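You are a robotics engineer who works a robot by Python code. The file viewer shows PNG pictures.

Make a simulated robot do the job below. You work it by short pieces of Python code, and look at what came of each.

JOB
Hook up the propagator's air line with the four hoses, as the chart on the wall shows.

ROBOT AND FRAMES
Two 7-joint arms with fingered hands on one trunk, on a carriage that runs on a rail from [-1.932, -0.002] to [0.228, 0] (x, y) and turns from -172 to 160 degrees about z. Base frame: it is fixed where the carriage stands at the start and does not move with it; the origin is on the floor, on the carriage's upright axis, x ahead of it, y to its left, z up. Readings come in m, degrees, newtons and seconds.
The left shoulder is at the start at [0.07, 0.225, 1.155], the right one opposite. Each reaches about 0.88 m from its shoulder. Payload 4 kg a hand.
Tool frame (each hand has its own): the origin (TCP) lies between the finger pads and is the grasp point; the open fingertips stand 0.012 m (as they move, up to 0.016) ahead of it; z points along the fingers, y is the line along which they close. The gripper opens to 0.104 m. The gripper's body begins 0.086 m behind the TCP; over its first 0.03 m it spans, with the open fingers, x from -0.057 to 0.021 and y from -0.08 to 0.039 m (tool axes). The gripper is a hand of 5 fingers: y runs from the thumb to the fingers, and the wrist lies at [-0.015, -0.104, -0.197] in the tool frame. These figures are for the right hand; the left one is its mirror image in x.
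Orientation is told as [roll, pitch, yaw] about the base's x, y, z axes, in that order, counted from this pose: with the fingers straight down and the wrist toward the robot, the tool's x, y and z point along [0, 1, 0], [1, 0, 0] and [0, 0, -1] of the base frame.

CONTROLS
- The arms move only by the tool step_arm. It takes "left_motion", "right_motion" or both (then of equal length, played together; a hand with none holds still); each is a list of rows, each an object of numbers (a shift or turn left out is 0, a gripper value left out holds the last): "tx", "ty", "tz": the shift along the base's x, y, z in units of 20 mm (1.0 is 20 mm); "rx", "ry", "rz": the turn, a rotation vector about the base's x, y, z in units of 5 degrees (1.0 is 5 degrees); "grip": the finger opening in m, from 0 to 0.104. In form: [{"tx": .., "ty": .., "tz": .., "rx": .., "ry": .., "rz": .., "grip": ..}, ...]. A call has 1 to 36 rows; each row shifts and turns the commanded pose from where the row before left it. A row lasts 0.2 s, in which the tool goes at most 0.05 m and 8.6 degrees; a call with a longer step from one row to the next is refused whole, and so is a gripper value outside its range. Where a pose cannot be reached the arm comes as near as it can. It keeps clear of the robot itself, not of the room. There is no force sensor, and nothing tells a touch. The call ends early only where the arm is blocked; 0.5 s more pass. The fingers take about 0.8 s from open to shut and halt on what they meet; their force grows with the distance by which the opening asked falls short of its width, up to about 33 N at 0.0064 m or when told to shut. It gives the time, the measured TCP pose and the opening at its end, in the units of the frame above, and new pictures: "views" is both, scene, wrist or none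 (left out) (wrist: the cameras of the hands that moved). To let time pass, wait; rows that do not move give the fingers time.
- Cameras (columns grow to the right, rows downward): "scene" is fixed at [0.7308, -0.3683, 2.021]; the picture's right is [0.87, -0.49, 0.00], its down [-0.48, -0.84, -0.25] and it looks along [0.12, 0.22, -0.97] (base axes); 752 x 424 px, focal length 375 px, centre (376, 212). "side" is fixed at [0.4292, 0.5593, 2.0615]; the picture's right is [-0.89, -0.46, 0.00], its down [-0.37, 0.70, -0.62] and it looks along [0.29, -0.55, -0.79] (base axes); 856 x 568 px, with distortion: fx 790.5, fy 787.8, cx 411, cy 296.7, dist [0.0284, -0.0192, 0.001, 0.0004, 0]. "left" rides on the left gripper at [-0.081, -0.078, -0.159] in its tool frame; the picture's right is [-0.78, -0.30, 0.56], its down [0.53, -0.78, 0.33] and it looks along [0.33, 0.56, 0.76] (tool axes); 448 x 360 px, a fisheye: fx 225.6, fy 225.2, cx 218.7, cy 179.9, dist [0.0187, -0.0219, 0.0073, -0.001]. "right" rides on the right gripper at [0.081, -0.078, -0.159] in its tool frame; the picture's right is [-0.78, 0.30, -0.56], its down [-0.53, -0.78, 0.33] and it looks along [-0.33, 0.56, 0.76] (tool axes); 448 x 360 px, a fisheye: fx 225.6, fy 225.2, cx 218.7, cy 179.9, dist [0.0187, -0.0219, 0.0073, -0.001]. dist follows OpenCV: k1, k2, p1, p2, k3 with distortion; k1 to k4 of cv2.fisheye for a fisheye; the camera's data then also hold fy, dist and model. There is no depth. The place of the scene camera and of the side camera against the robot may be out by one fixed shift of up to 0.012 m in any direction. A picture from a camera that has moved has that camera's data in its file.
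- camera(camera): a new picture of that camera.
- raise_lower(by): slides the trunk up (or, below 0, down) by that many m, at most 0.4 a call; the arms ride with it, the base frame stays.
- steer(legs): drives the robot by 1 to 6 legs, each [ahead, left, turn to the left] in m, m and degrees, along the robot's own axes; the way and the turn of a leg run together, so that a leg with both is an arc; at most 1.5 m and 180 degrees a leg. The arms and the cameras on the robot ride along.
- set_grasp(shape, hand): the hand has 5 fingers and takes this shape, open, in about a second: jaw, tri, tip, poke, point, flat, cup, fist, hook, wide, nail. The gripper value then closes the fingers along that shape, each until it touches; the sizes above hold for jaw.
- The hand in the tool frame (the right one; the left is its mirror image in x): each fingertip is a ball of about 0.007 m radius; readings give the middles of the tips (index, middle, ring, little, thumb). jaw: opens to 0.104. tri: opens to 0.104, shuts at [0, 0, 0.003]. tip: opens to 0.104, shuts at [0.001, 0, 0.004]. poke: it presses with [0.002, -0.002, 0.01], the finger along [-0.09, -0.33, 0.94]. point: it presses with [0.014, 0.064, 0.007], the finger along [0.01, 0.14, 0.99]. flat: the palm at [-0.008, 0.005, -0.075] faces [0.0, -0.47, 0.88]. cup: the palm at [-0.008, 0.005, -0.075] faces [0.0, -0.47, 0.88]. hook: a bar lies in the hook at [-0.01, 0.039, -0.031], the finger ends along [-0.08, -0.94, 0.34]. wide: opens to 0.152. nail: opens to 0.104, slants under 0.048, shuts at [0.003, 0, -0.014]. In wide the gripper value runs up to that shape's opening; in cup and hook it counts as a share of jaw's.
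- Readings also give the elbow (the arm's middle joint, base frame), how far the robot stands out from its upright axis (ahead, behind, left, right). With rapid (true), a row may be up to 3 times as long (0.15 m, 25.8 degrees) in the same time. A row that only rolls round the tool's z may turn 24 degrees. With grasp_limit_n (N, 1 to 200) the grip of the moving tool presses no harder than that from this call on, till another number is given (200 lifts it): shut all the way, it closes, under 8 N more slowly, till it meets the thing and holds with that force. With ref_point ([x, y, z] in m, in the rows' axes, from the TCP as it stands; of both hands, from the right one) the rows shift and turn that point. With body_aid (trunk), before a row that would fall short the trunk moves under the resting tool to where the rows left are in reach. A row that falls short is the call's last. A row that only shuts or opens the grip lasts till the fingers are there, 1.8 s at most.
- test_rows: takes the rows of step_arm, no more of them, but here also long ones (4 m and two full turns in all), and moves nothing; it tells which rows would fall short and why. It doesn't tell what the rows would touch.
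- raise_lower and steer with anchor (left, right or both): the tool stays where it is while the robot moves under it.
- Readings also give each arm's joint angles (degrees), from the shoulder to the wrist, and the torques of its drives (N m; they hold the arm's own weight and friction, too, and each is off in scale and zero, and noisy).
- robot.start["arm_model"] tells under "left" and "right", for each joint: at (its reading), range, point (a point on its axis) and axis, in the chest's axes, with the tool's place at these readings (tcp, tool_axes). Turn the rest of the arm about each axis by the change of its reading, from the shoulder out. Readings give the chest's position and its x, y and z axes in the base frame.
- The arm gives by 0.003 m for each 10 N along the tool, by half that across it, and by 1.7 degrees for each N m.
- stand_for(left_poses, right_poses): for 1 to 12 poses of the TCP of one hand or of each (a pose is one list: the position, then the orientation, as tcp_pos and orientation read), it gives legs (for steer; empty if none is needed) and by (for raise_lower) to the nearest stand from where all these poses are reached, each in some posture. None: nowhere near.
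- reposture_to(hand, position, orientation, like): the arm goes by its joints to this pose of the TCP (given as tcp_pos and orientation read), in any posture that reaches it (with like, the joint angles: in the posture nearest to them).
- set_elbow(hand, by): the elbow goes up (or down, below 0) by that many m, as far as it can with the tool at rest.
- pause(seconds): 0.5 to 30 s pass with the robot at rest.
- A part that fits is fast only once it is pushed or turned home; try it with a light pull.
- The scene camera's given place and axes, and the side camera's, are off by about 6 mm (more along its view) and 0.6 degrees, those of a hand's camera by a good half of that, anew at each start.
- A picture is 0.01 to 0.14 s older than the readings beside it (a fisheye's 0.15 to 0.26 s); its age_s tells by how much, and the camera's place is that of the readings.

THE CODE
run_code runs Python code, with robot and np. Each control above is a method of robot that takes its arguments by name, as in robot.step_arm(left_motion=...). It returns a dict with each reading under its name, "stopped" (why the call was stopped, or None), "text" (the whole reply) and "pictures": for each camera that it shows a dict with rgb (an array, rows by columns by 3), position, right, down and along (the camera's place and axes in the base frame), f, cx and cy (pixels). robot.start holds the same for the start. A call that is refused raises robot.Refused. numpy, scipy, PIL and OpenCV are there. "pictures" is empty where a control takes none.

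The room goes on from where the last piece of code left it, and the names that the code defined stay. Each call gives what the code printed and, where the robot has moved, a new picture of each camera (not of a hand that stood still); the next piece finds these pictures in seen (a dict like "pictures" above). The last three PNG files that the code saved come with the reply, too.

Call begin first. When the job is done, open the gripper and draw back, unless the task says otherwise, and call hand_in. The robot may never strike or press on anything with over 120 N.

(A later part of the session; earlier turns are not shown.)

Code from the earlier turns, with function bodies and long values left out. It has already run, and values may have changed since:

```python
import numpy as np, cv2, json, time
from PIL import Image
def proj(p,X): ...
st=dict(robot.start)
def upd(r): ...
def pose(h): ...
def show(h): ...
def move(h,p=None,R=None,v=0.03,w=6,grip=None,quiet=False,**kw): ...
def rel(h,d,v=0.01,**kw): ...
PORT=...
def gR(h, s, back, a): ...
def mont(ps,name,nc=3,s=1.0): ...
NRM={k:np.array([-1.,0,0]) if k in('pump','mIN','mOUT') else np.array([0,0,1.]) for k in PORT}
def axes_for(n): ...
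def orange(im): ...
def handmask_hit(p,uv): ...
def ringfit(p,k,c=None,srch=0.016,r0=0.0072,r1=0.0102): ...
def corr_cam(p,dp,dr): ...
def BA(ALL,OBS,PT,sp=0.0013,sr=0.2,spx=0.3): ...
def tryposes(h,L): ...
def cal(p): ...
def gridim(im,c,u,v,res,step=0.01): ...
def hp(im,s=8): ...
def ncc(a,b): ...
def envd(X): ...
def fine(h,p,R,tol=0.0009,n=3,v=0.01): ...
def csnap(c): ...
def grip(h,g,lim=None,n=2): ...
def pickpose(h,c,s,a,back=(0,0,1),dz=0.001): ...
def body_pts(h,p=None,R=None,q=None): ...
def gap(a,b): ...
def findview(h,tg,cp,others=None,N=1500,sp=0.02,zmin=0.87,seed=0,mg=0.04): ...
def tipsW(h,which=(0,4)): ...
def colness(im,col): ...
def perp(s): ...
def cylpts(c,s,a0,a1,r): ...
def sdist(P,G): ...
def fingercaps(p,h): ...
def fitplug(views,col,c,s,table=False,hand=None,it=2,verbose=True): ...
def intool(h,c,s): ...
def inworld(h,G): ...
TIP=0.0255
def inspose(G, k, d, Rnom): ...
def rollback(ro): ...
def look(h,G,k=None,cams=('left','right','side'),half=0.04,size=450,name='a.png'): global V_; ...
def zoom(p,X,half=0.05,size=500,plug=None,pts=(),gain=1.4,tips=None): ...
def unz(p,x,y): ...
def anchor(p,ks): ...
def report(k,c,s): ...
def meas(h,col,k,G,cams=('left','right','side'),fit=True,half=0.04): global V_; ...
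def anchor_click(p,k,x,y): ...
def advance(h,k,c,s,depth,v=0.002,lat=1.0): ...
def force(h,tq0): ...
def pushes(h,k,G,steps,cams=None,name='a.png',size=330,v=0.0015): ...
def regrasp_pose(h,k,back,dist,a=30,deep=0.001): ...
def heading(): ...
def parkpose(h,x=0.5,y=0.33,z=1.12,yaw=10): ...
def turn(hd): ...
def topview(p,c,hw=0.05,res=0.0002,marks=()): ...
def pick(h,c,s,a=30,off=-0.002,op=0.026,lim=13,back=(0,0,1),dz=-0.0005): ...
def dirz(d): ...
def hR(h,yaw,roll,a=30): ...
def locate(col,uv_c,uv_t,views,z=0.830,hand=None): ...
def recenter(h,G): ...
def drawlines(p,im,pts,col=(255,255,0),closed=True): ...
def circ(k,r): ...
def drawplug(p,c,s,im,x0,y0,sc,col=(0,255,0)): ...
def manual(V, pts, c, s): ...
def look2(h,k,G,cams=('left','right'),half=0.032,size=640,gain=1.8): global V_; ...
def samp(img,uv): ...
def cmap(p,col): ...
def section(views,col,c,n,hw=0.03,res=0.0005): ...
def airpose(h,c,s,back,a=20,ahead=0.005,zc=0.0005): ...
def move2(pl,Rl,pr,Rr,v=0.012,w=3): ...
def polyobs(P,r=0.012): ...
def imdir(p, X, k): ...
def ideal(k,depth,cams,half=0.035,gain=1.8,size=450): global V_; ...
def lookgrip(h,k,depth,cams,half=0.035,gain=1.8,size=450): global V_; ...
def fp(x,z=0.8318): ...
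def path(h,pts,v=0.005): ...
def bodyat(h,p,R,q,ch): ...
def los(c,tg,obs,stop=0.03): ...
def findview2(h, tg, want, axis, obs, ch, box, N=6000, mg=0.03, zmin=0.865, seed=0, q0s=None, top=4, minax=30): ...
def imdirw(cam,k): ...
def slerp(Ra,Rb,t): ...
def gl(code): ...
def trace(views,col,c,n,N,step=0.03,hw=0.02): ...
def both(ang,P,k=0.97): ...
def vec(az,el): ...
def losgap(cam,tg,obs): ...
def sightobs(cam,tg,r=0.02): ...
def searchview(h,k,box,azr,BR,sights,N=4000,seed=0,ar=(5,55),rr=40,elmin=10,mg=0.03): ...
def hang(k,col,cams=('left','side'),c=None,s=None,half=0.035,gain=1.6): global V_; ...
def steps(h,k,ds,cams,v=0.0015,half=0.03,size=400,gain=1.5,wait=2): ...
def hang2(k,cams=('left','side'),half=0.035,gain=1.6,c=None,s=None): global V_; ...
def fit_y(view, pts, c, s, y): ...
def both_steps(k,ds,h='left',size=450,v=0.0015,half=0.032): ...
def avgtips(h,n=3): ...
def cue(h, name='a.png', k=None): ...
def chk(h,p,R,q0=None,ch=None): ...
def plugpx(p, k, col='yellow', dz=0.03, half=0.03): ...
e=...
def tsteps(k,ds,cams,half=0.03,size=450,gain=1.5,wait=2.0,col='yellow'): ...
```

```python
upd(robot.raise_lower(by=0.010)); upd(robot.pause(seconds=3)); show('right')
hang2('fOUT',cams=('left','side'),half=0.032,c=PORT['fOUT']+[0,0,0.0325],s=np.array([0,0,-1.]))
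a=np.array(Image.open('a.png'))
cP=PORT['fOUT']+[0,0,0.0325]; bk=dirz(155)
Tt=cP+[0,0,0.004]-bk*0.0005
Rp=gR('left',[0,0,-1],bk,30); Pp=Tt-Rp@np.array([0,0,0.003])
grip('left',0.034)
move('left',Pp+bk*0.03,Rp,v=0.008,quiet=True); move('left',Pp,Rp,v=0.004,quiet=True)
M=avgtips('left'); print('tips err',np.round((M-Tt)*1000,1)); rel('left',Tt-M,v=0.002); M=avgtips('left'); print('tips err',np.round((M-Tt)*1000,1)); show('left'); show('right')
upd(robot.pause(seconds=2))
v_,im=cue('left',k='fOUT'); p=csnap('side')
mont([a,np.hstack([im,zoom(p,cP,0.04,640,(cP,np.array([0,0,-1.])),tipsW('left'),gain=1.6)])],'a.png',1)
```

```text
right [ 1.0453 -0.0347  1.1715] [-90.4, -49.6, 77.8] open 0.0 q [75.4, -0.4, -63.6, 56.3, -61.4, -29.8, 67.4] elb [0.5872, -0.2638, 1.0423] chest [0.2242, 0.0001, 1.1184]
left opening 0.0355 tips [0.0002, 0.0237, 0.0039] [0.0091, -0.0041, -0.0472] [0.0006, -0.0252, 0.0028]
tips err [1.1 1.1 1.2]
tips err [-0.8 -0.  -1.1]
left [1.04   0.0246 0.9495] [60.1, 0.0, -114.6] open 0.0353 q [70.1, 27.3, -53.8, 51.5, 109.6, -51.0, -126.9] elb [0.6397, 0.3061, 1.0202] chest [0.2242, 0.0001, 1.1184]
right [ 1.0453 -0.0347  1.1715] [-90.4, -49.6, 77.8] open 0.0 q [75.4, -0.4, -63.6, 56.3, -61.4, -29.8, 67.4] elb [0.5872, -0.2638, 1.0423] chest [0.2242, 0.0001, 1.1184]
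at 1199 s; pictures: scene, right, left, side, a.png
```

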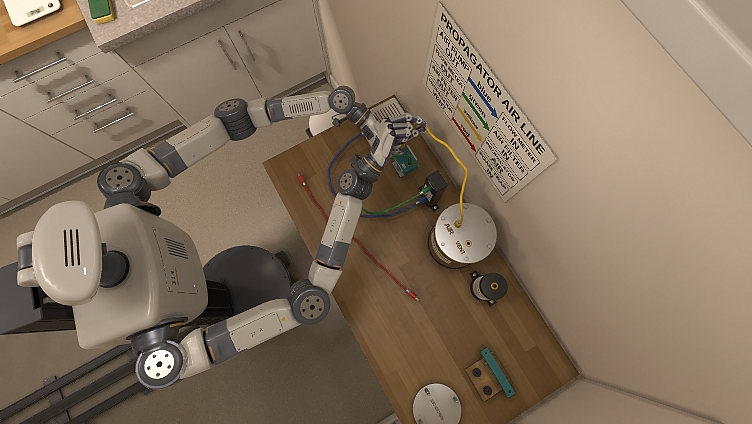

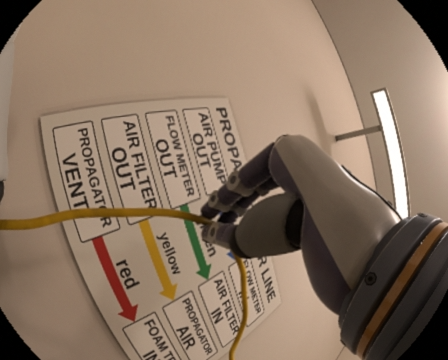

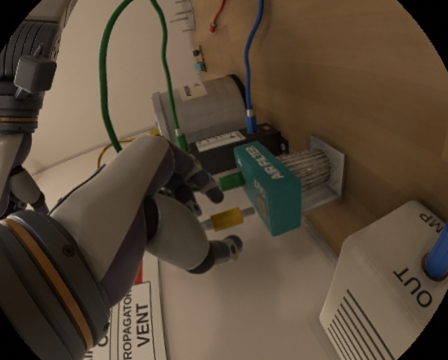

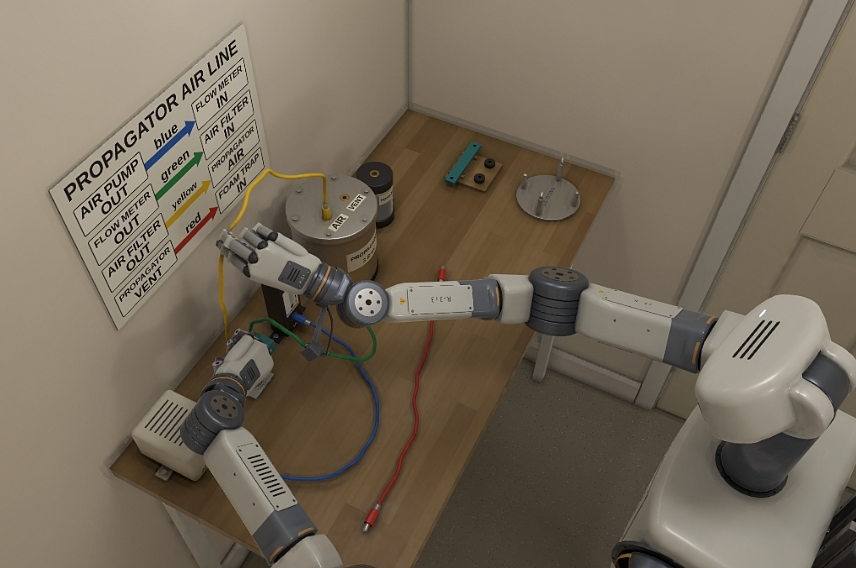

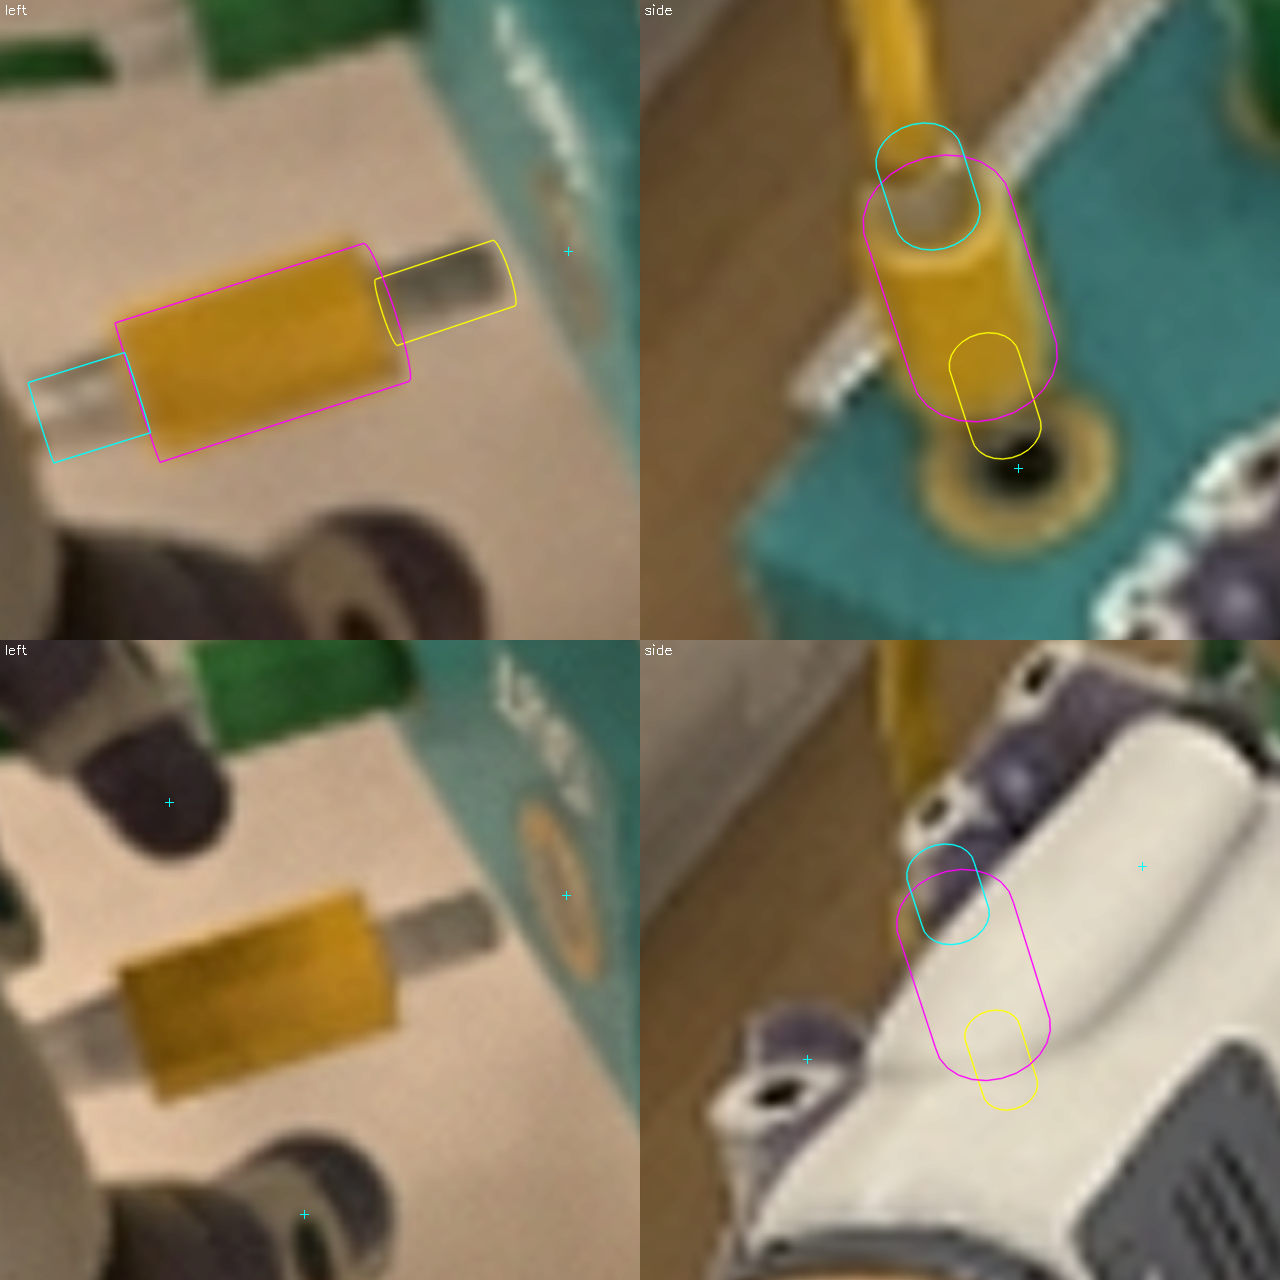

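```python
rel('left',-bk*0.0008+[0,0,0.0005],v=0.001); M=avgtips('left'); print('tips err',np.round((M-Tt)*1000,1))
upd(robot.step_arm(left_motion=[{'grip':0.022},{},{}],grasp_limit_n=6))
v0,im0=cue('left',k='fOUT')
grip('left',0.0,lim=6,n=3); v_,im=cue('left',k='fOUT'); mont([im0,im],'a.png',2); print(np.round((np.mean(tipsW('left'),0)-Tt)*1000,1))
```

```text
tips err [ 0.  -0.  -0.1]
left opening 0.0079 tips [-0.001, 0.0117, 0.0046] [0.0094, -0.0033, -0.0558] [0.0004, -0.0143, 0.0028]
[ 0.3  0.9 -1. ]
at 1204 s; pictures: scene, left, side, a.png
```

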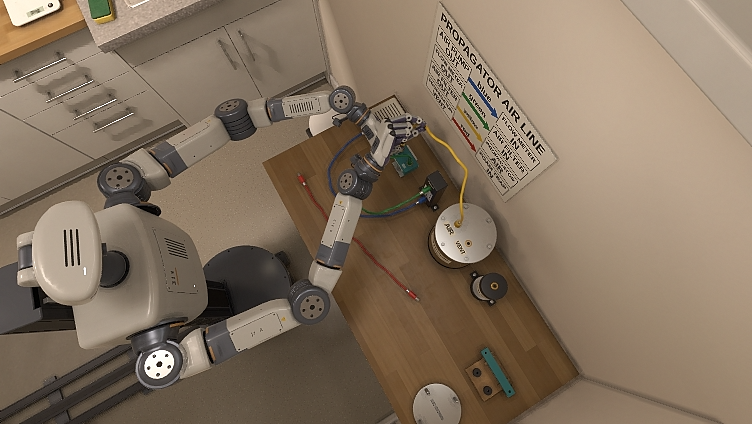

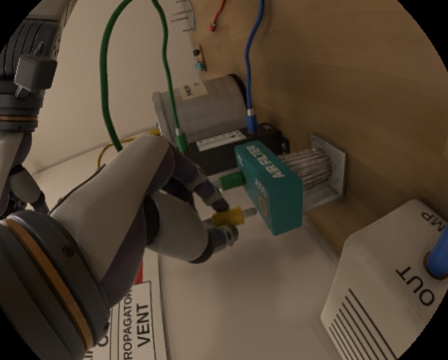

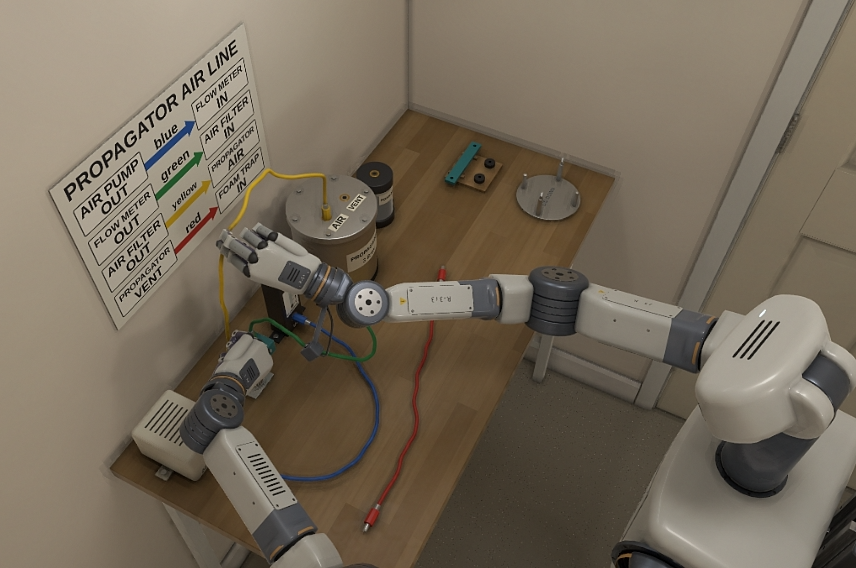

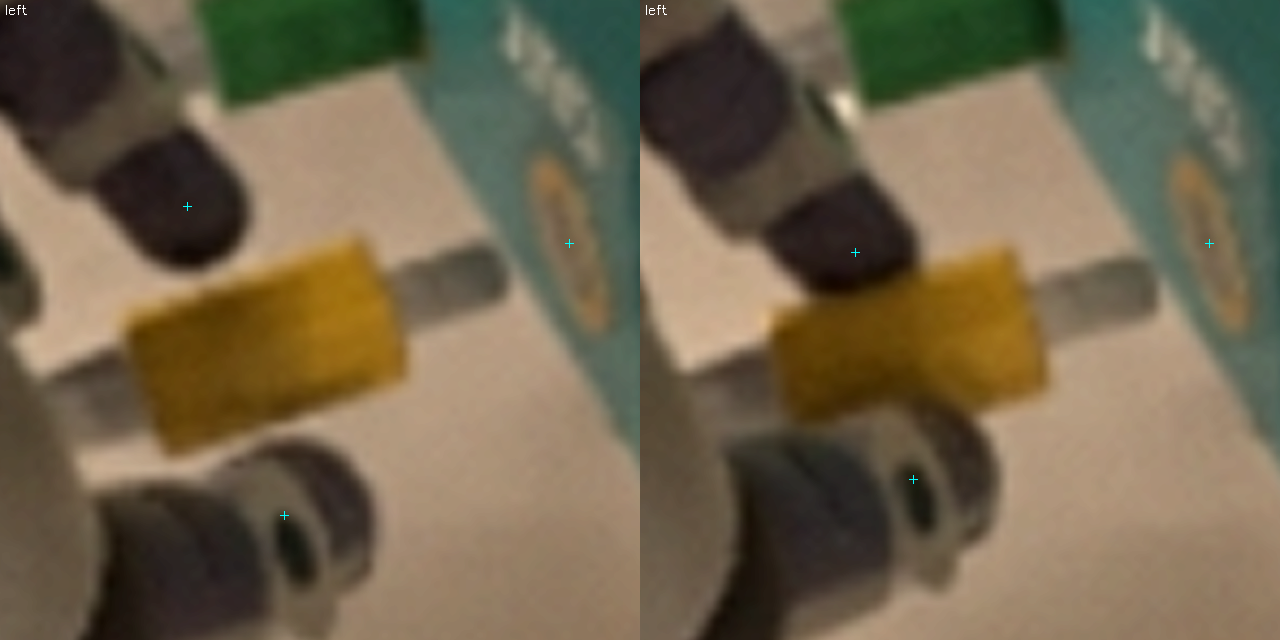

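```python
ims=[]
for f in (8,10,13):
    grip('left',0.0,lim=f,n=3); v_,im=cue('left',k='fOUT'); ims.append(im)
mont(ims,'a.png',3)
```

```text
left opening 0.0069 tips [-0.001, 0.0117, 0.0046] [0.0075, -0.0021, -0.058] [-0.0004, -0.013, 0.0025]
left opening 0.0081 tips [-0.0019, 0.0108, 0.0045] [0.0075, -0.0021, -0.058] [-0.0004, -0.013, 0.0025]
left opening 0.0073 tips [-0.0043, 0.0107, 0.0059] [0.0075, -0.0021, -0.058] [-0.0018, -0.0125, 0.0031]
at 1207 s; pictures: scene, side, a.png
```

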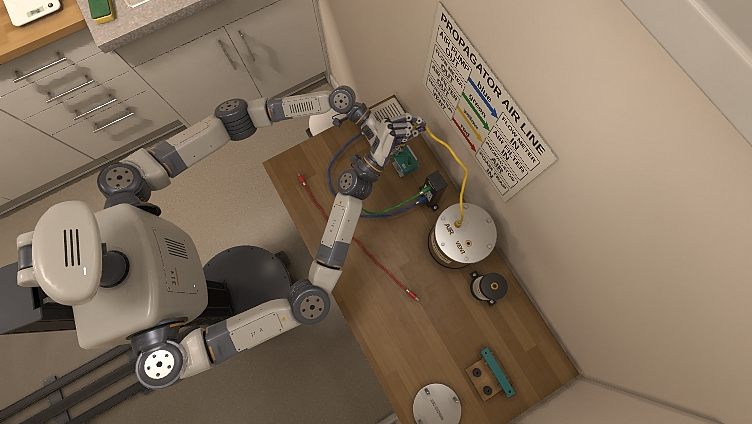

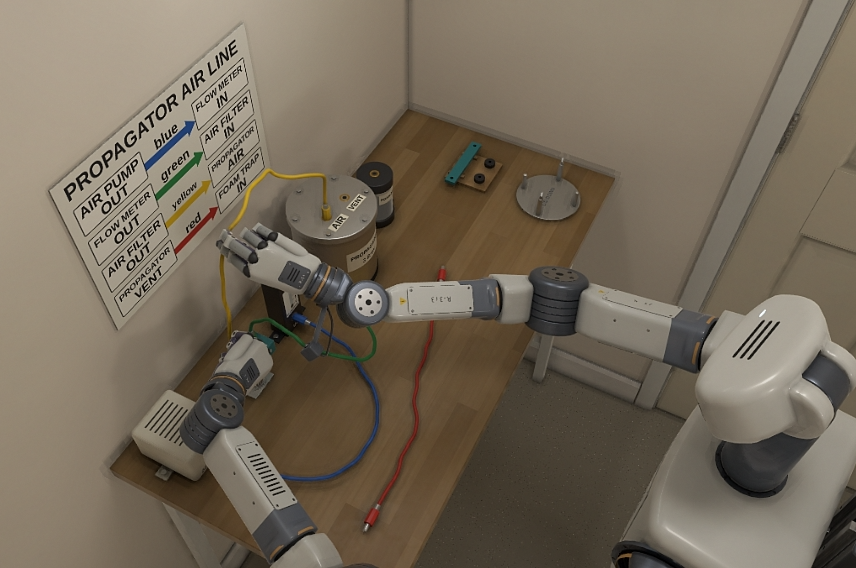

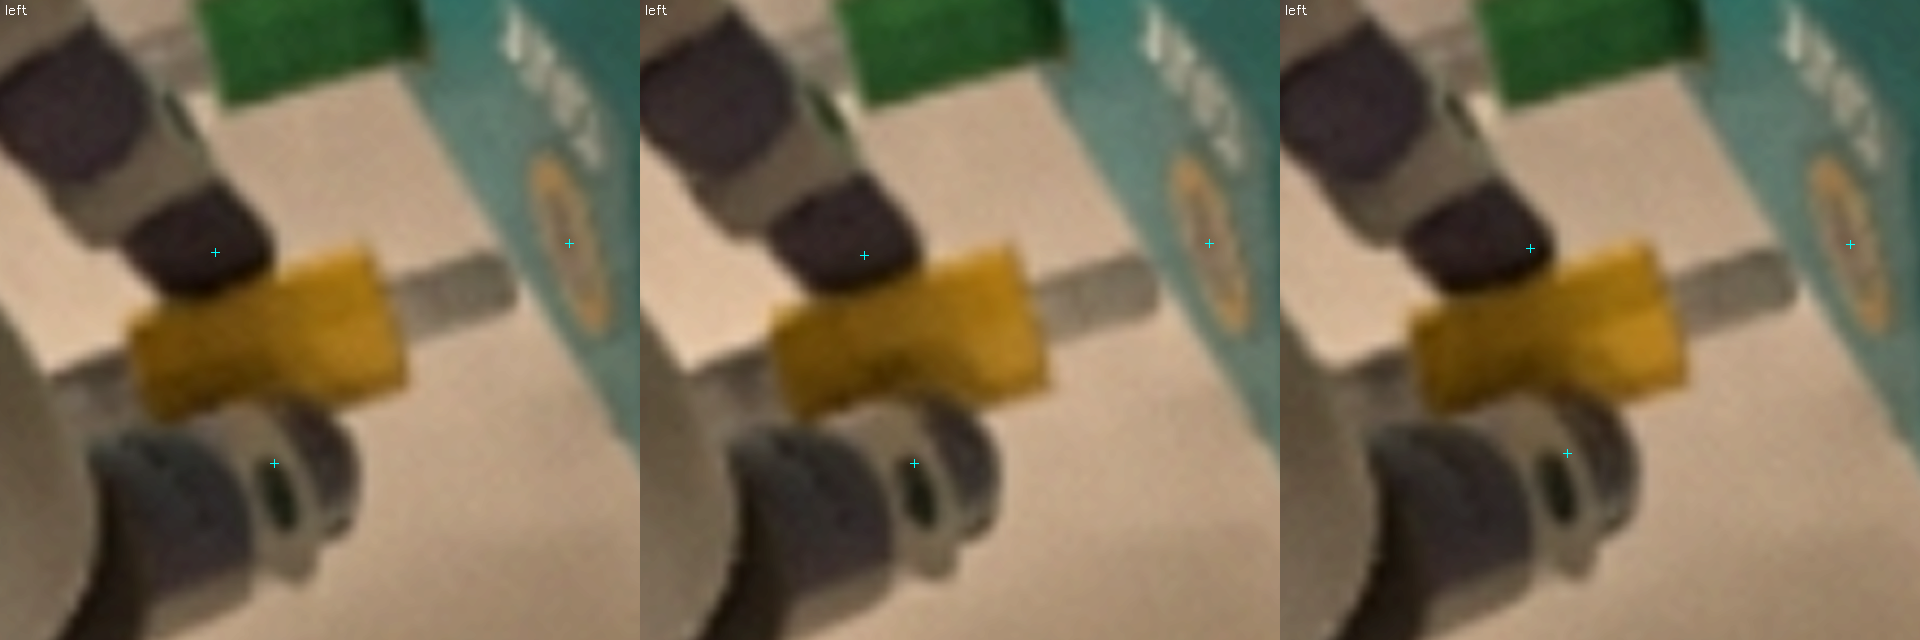

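```python
yT=pose('left')[1][:,1]; print(yT)
rel('left',yT*0.0018,v=0.001); upd(robot.pause(seconds=0.5))
ims=[]
def lk(k,h='left',half=0.03,size=600):
    p=csnap(h); return zoom(p,PORT[k]+NRM[k]*0.015,half,size,None,[PORT[k]],gain=1.8)
ims.append(lk('fOUT'))
upd(robot.raise_lower(by=-0.004)); ims.append(lk('fOUT')); mont(ims,'a.png',2); show('left')
```

```text
[-0.4163 -0.9092  0.    ]
left [1.041  0.0233 0.9451] [60.0, -0.1, -114.7] open 0.0072 q [69.8, 26.9, -53.6, 51.2, 109.5, -50.8, -127.2] elb [0.6411, 0.3065, 1.0239] chest [0.2244, 0.0001, 1.1184]
at 1209 s; pictures: scene, right, left, side, a.png
```

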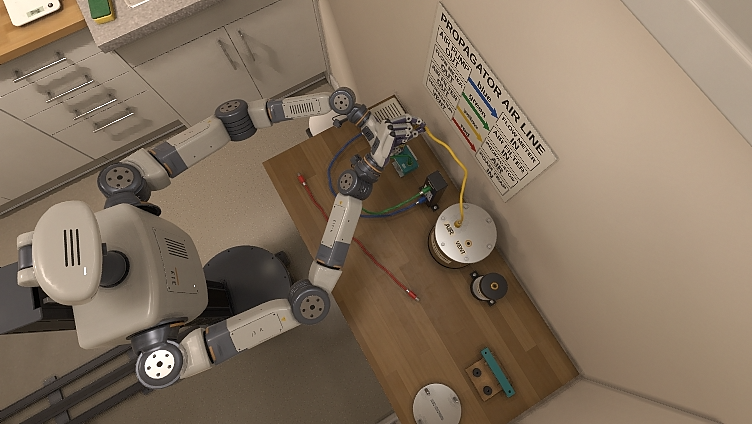

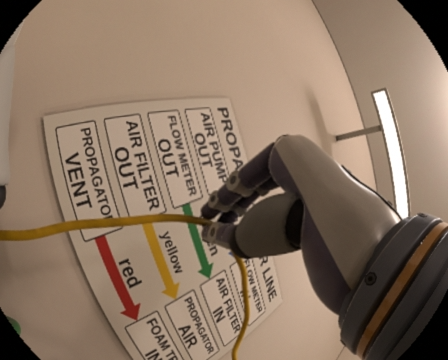

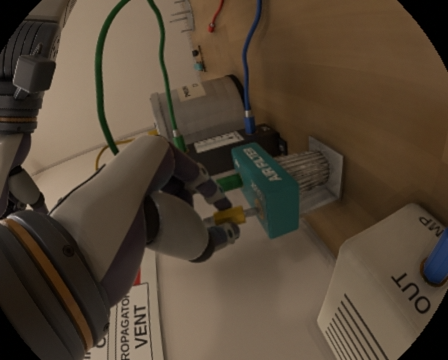

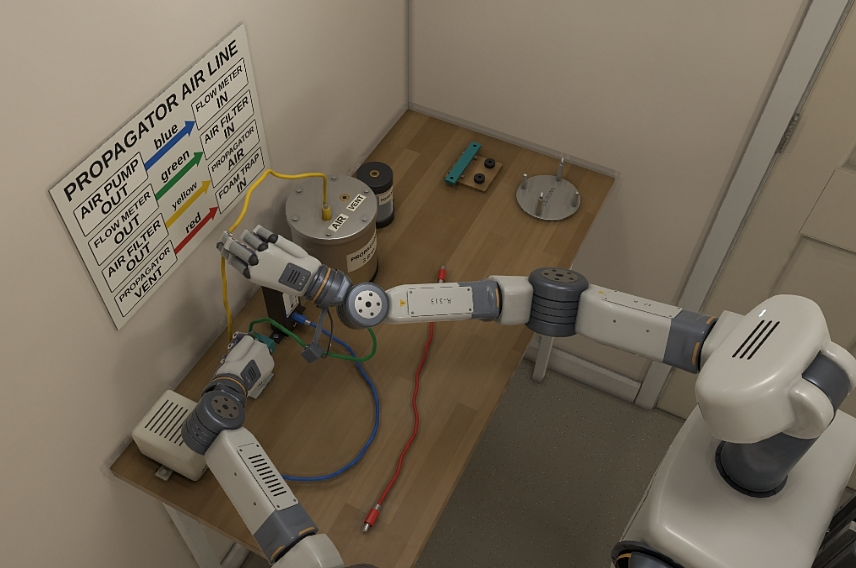

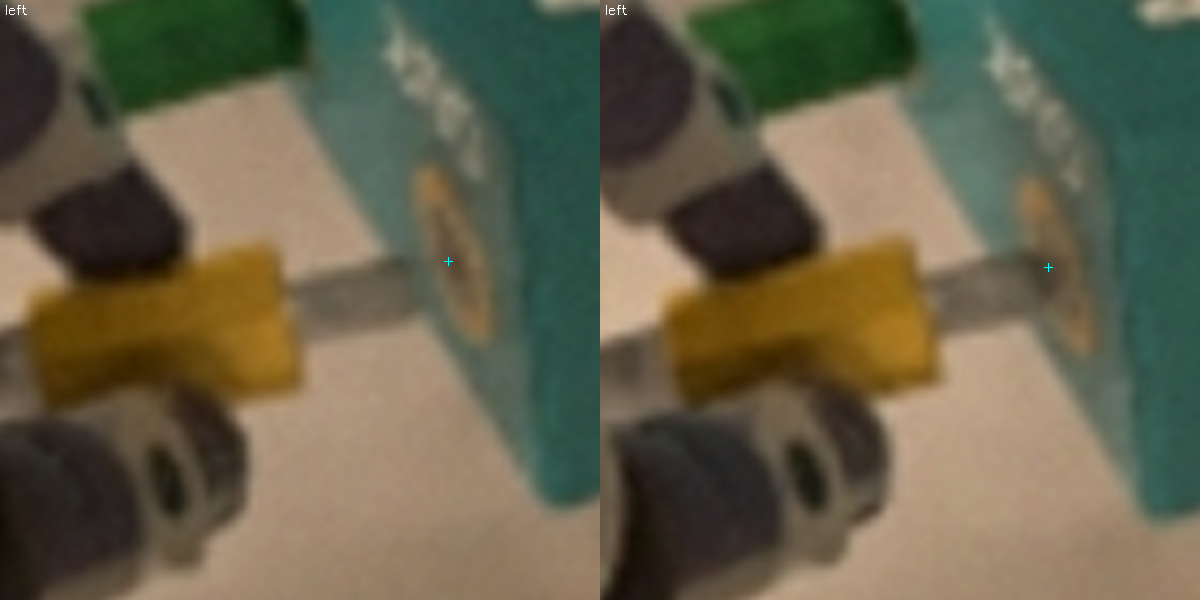

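```python
cN=PORT['fOUT']+[0,0,0.0275]
V_=[csnap('left'),csnap('side'),csnap('scene')]
mont([zoom(V_[0],cN,0.035,640,(cN,np.array([0,0,-1.])),[PORT['fOUT']],gain=2.0),zoom(V_[1],cN+[0,0,0.02],0.06,640,(cN,np.array([0,0,-1.])),tipsW('left'),gain=1.6),zoom(V_[0],cN,0.035,640,None,[],gain=2.4)],'a.png',3)
print(st['left_opening'],st['left_fingertips'])
```

```text
0.0072 [[-0.0043, 0.0107, 0.0059], [0.0075, -0.0021, -0.058], [0.0251, -0.0039, -0.0654], [0.0368, -0.0048, -0.0704], [-0.0021, -0.0133, 0.0024]]
at 1209 s; pictures: a.png
```

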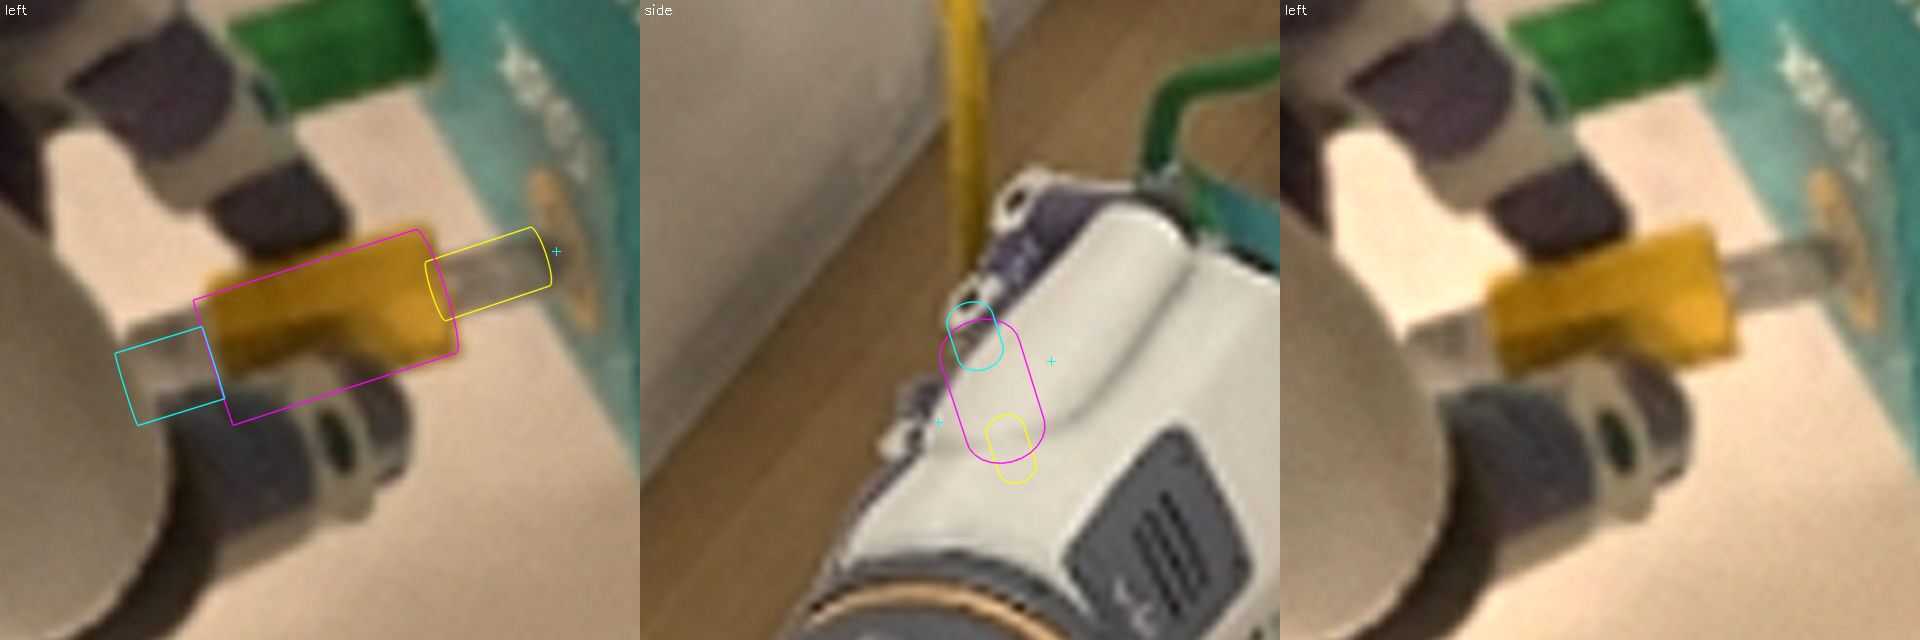

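```python
def tdown(k,ds,h='left',size=470,half=0.028):
    ims=[]; tq0=np.array(st[h+'_joint torques'])
    for d in ds:
        if np.isscalar(d): upd(robot.raise_lower(by=d))
        else: rel(h,d,v=0.001)
        ims.append(lk(k,h,half,size)); print(d,'F',np.round(force(h,tq0),1),'open',st[h+'_opening'],np.round((np.mean(tipsW(h),0)-PORT[k])*1000,1))
    mont(ims,'a.png',len(ims))
tdown('fOUT',[yT*0.0008,-0.002,-0.002])
```

```text
[-0.0003 -0.0007  0.    ] F [-0.   0.2  1. ] open 0.0072 [-0.5 -2.3 27.7]
-0.002 F [-0.6 -0.1 -1.1] open 0.0073 [-0.6 -2.2 26.2]
-0.002 F [-1.1  0.6 -3.1] open 0.0073 [-0.6 -1.3 26.7]
at 1212 s; pictures: scene, side, a.png
```

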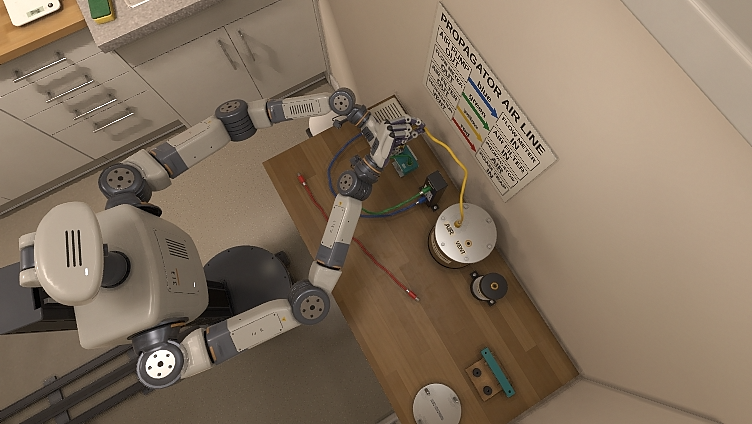

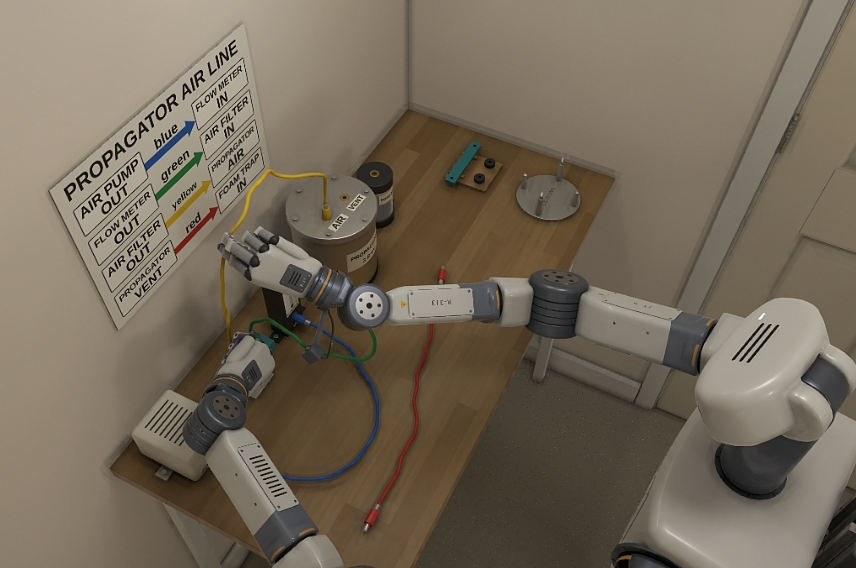

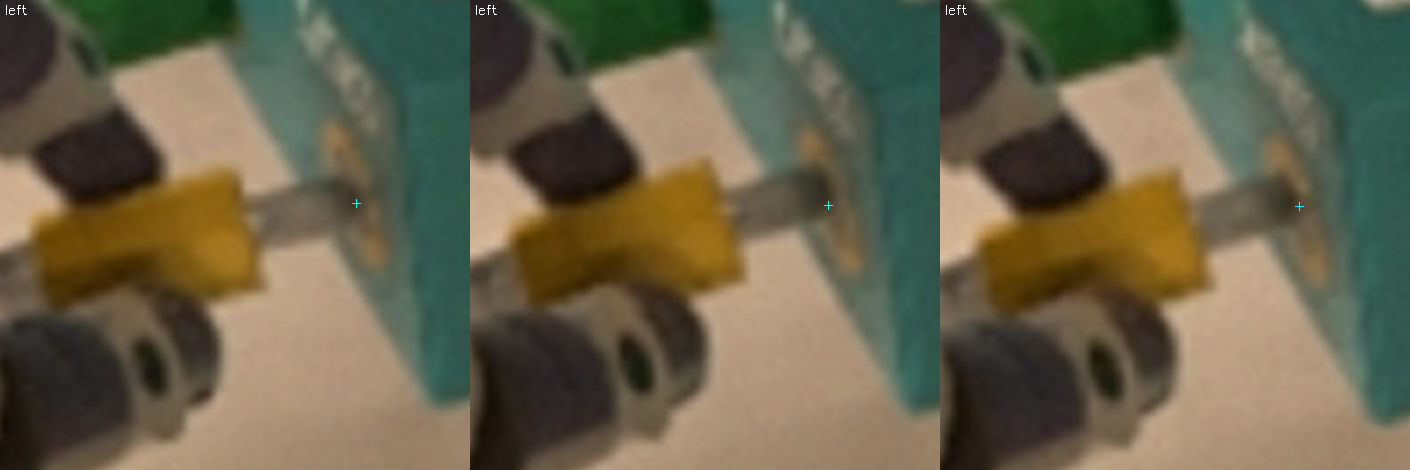

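```python
def tdown(k,ds,h='left',size=470,half=0.028):
    ims=[]; tq0=np.array(st[h+'_joint torques'])
    for d in ds:
        if np.isscalar(d): upd(robot.raise_lower(by=d))
        else: rel(h,d,v=0.001)
        upd(robot.pause(seconds=0.6))
        ims.append(lk(k,h,half,size)); print(d,'F',np.round(force(h,tq0),1),'open',st[h+'_opening'],np.round((np.mean(tipsW(h),0)-PORT[k])*1000,1))
    mont(ims,'a.png',min(4,len(ims)))
tdown('fOUT',[0.0015,-yT*0.0007,-yT*0.0007,-0.0015])
```

```text
0.0015 F [ 0.6 -0.5  1. ] open 0.0073 [-0.8 -1.3 26.8]
[ 0.0003  0.0006 -0.    ] F [0.7 0.1 1.3] open 0.0073 [-0.7 -1.2 25.5]
[ 0.0003  0.0006 -0.    ] F [0.2 0.2 1.8] open 0.0073 [-0.7 -1.1 25.3]
-0.0015 F [ 0.1 -0.4  0.5] open 0.0073 [-2.   0.  25.6]
at 1217 s; pictures: scene, side, a.png
```

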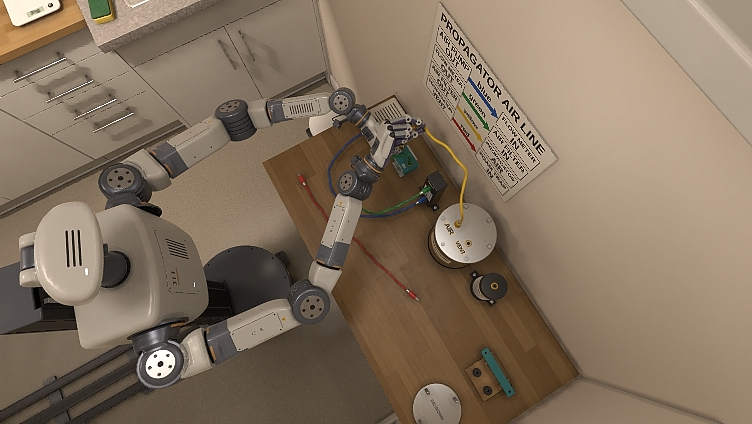

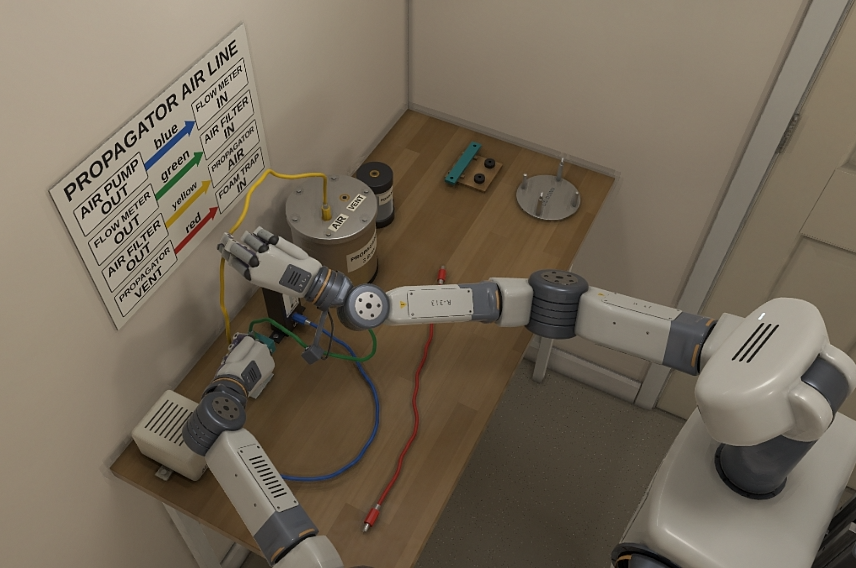

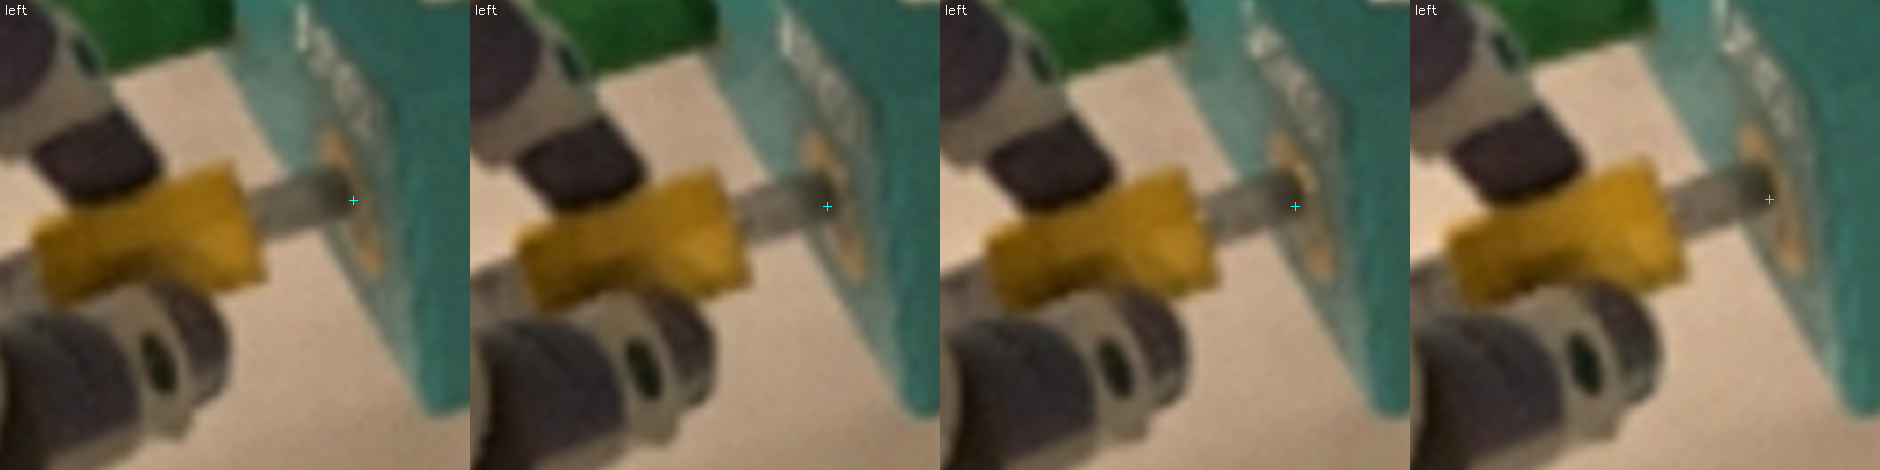

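```python
upd(robot.raise_lower(by=0.007)); upd(robot.pause(seconds=1))
v_,im=cue('left',k='fOUT')
ps=[csnap('left') for i in range(4)]
for p in ps[1:]: ps[0]['rgb']=ps[0]['rgb'].astype(float)+p['rgb']
ps[0]['rgb']=(ps[0]['rgb']/4).astype(np.uint8)
cN=PORT['fOUT']+[0,0,0.0285]
mont([zoom(ps[0],cN,0.032,800,None,[PORT['fOUT']],gain=2.0),zoom(ps[0],cN,0.032,800,(cN,np.array([0,0,-1.])),[PORT['fOUT']],gain=2.0)],'a.png',2); print(st['left_opening'],np.round((np.mean(tipsW('left'),0)-PORT['fOUT'])*1000,1))
```

```text
0.0072 [-1.1 -0.1 30.5]
at 1223 s; pictures: scene, right, left, side, a.png
```

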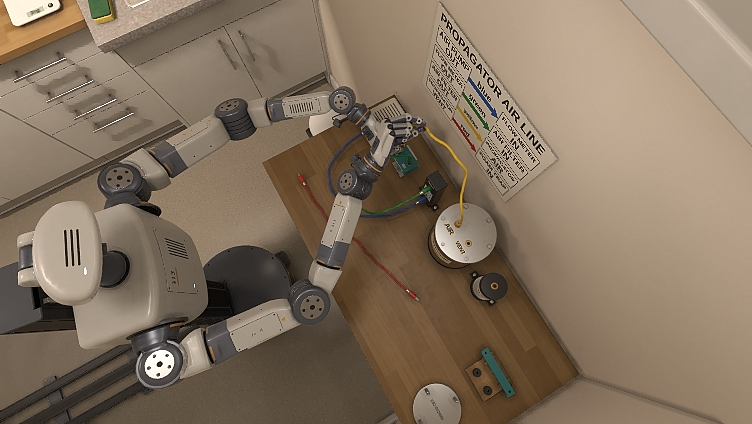

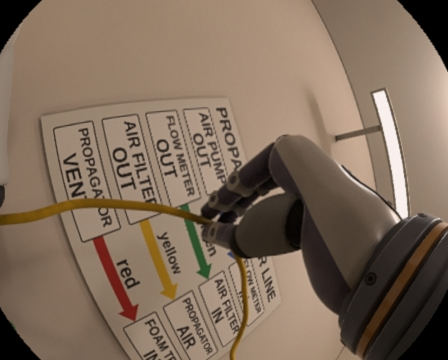

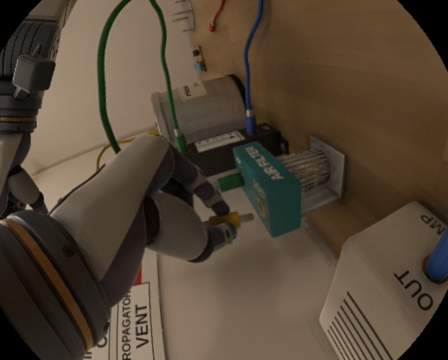

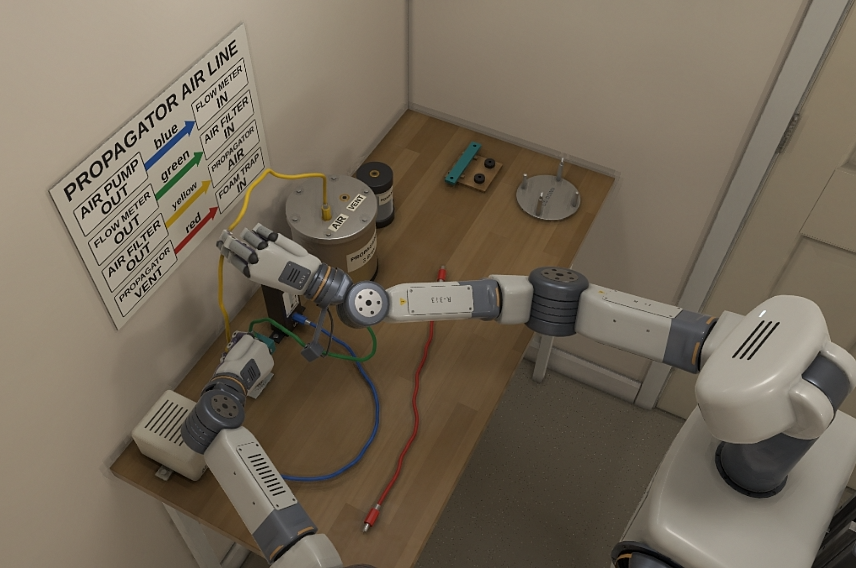

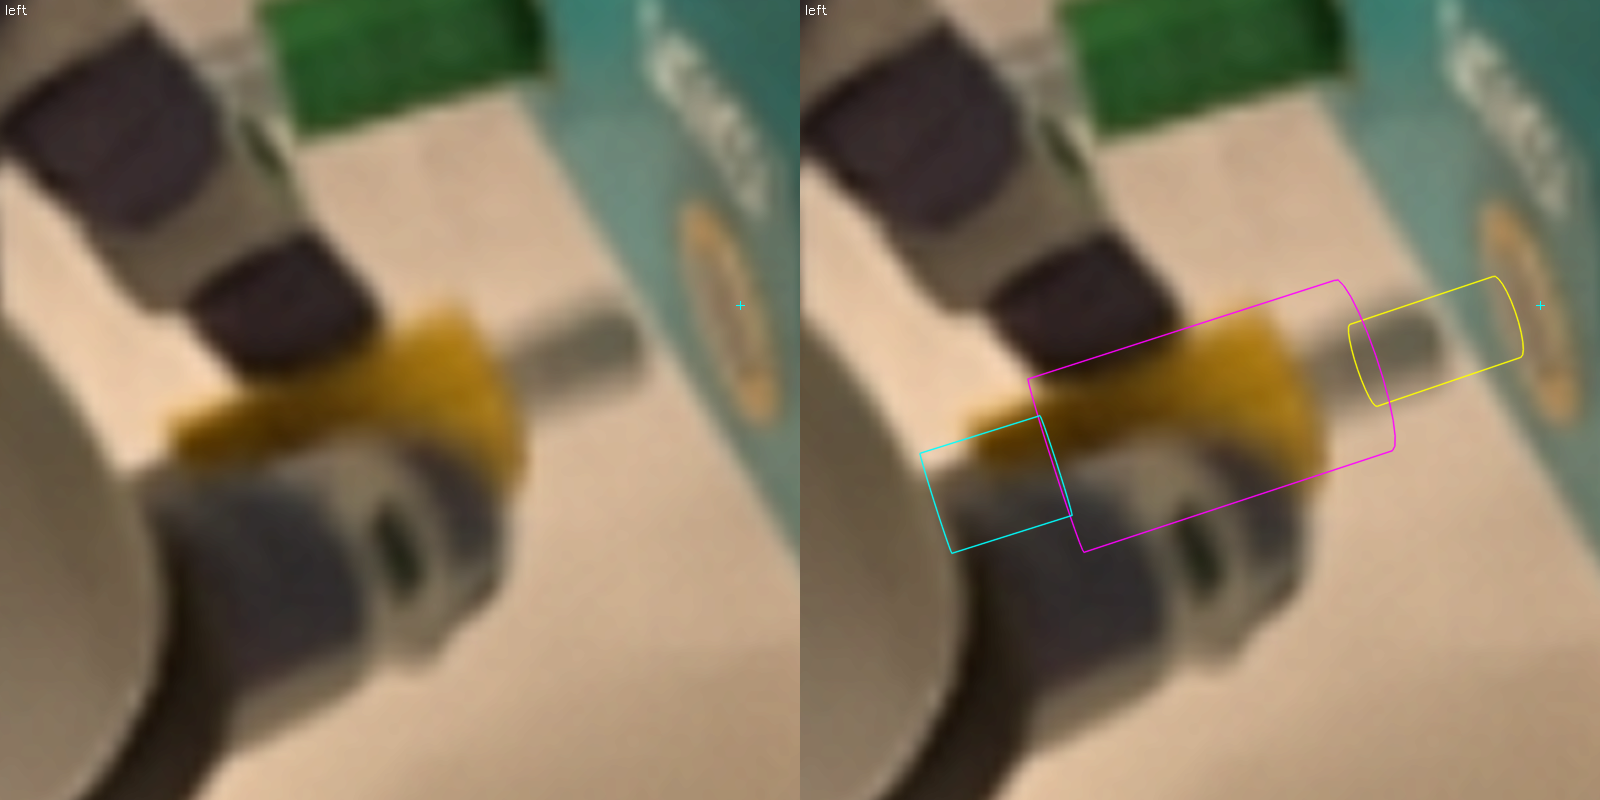

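```python
grip('left',0.05,lim=10,n=3)
pl,Rl=pose('left'); move('left',pl+bk*0.03,Rl,v=0.008,quiet=True); move('left',[0.984,0.068,0.948],Rl,v=0.01,quiet=True)
upd(robot.pause(seconds=3)); show('right')
DN=np.array([0,0,-1.])
def hv(k,hgt,cams=('left','side'),half=0.03):
    global V_
    V_=[anchor(csnap(x),[k]) for x in cams]; m=PORT[k]+[0,0,0.022]; c=PORT[k]+[0,0,TIP+hgt]
    mont([zoom(p,m,half,600,(c,DN),[PORT[k]],gain=1.7) for p in V_]+[zoom(p,m,half,600,None,[],gain=1.7) for p in V_],'a.png',len(cams))
hv('fOUT',0.005)
```

```text
left opening 0.0503 tips [0.0002, 0.0314, 0.0039] [0.0081, -0.0029, -0.0479] [0.0001, -0.0331, 0.0031]
right [ 1.0447 -0.034   1.1701] [-90.3, -49.7, 77.8] open 0.0 q [75.3, -0.4, -63.5, 56.4, -61.4, -29.8, 67.4] elb [0.5894, -0.2637, 1.0393] chest [0.2234, 0.0007, 1.116]
at 1232 s; pictures: scene, left, side, a.png
```

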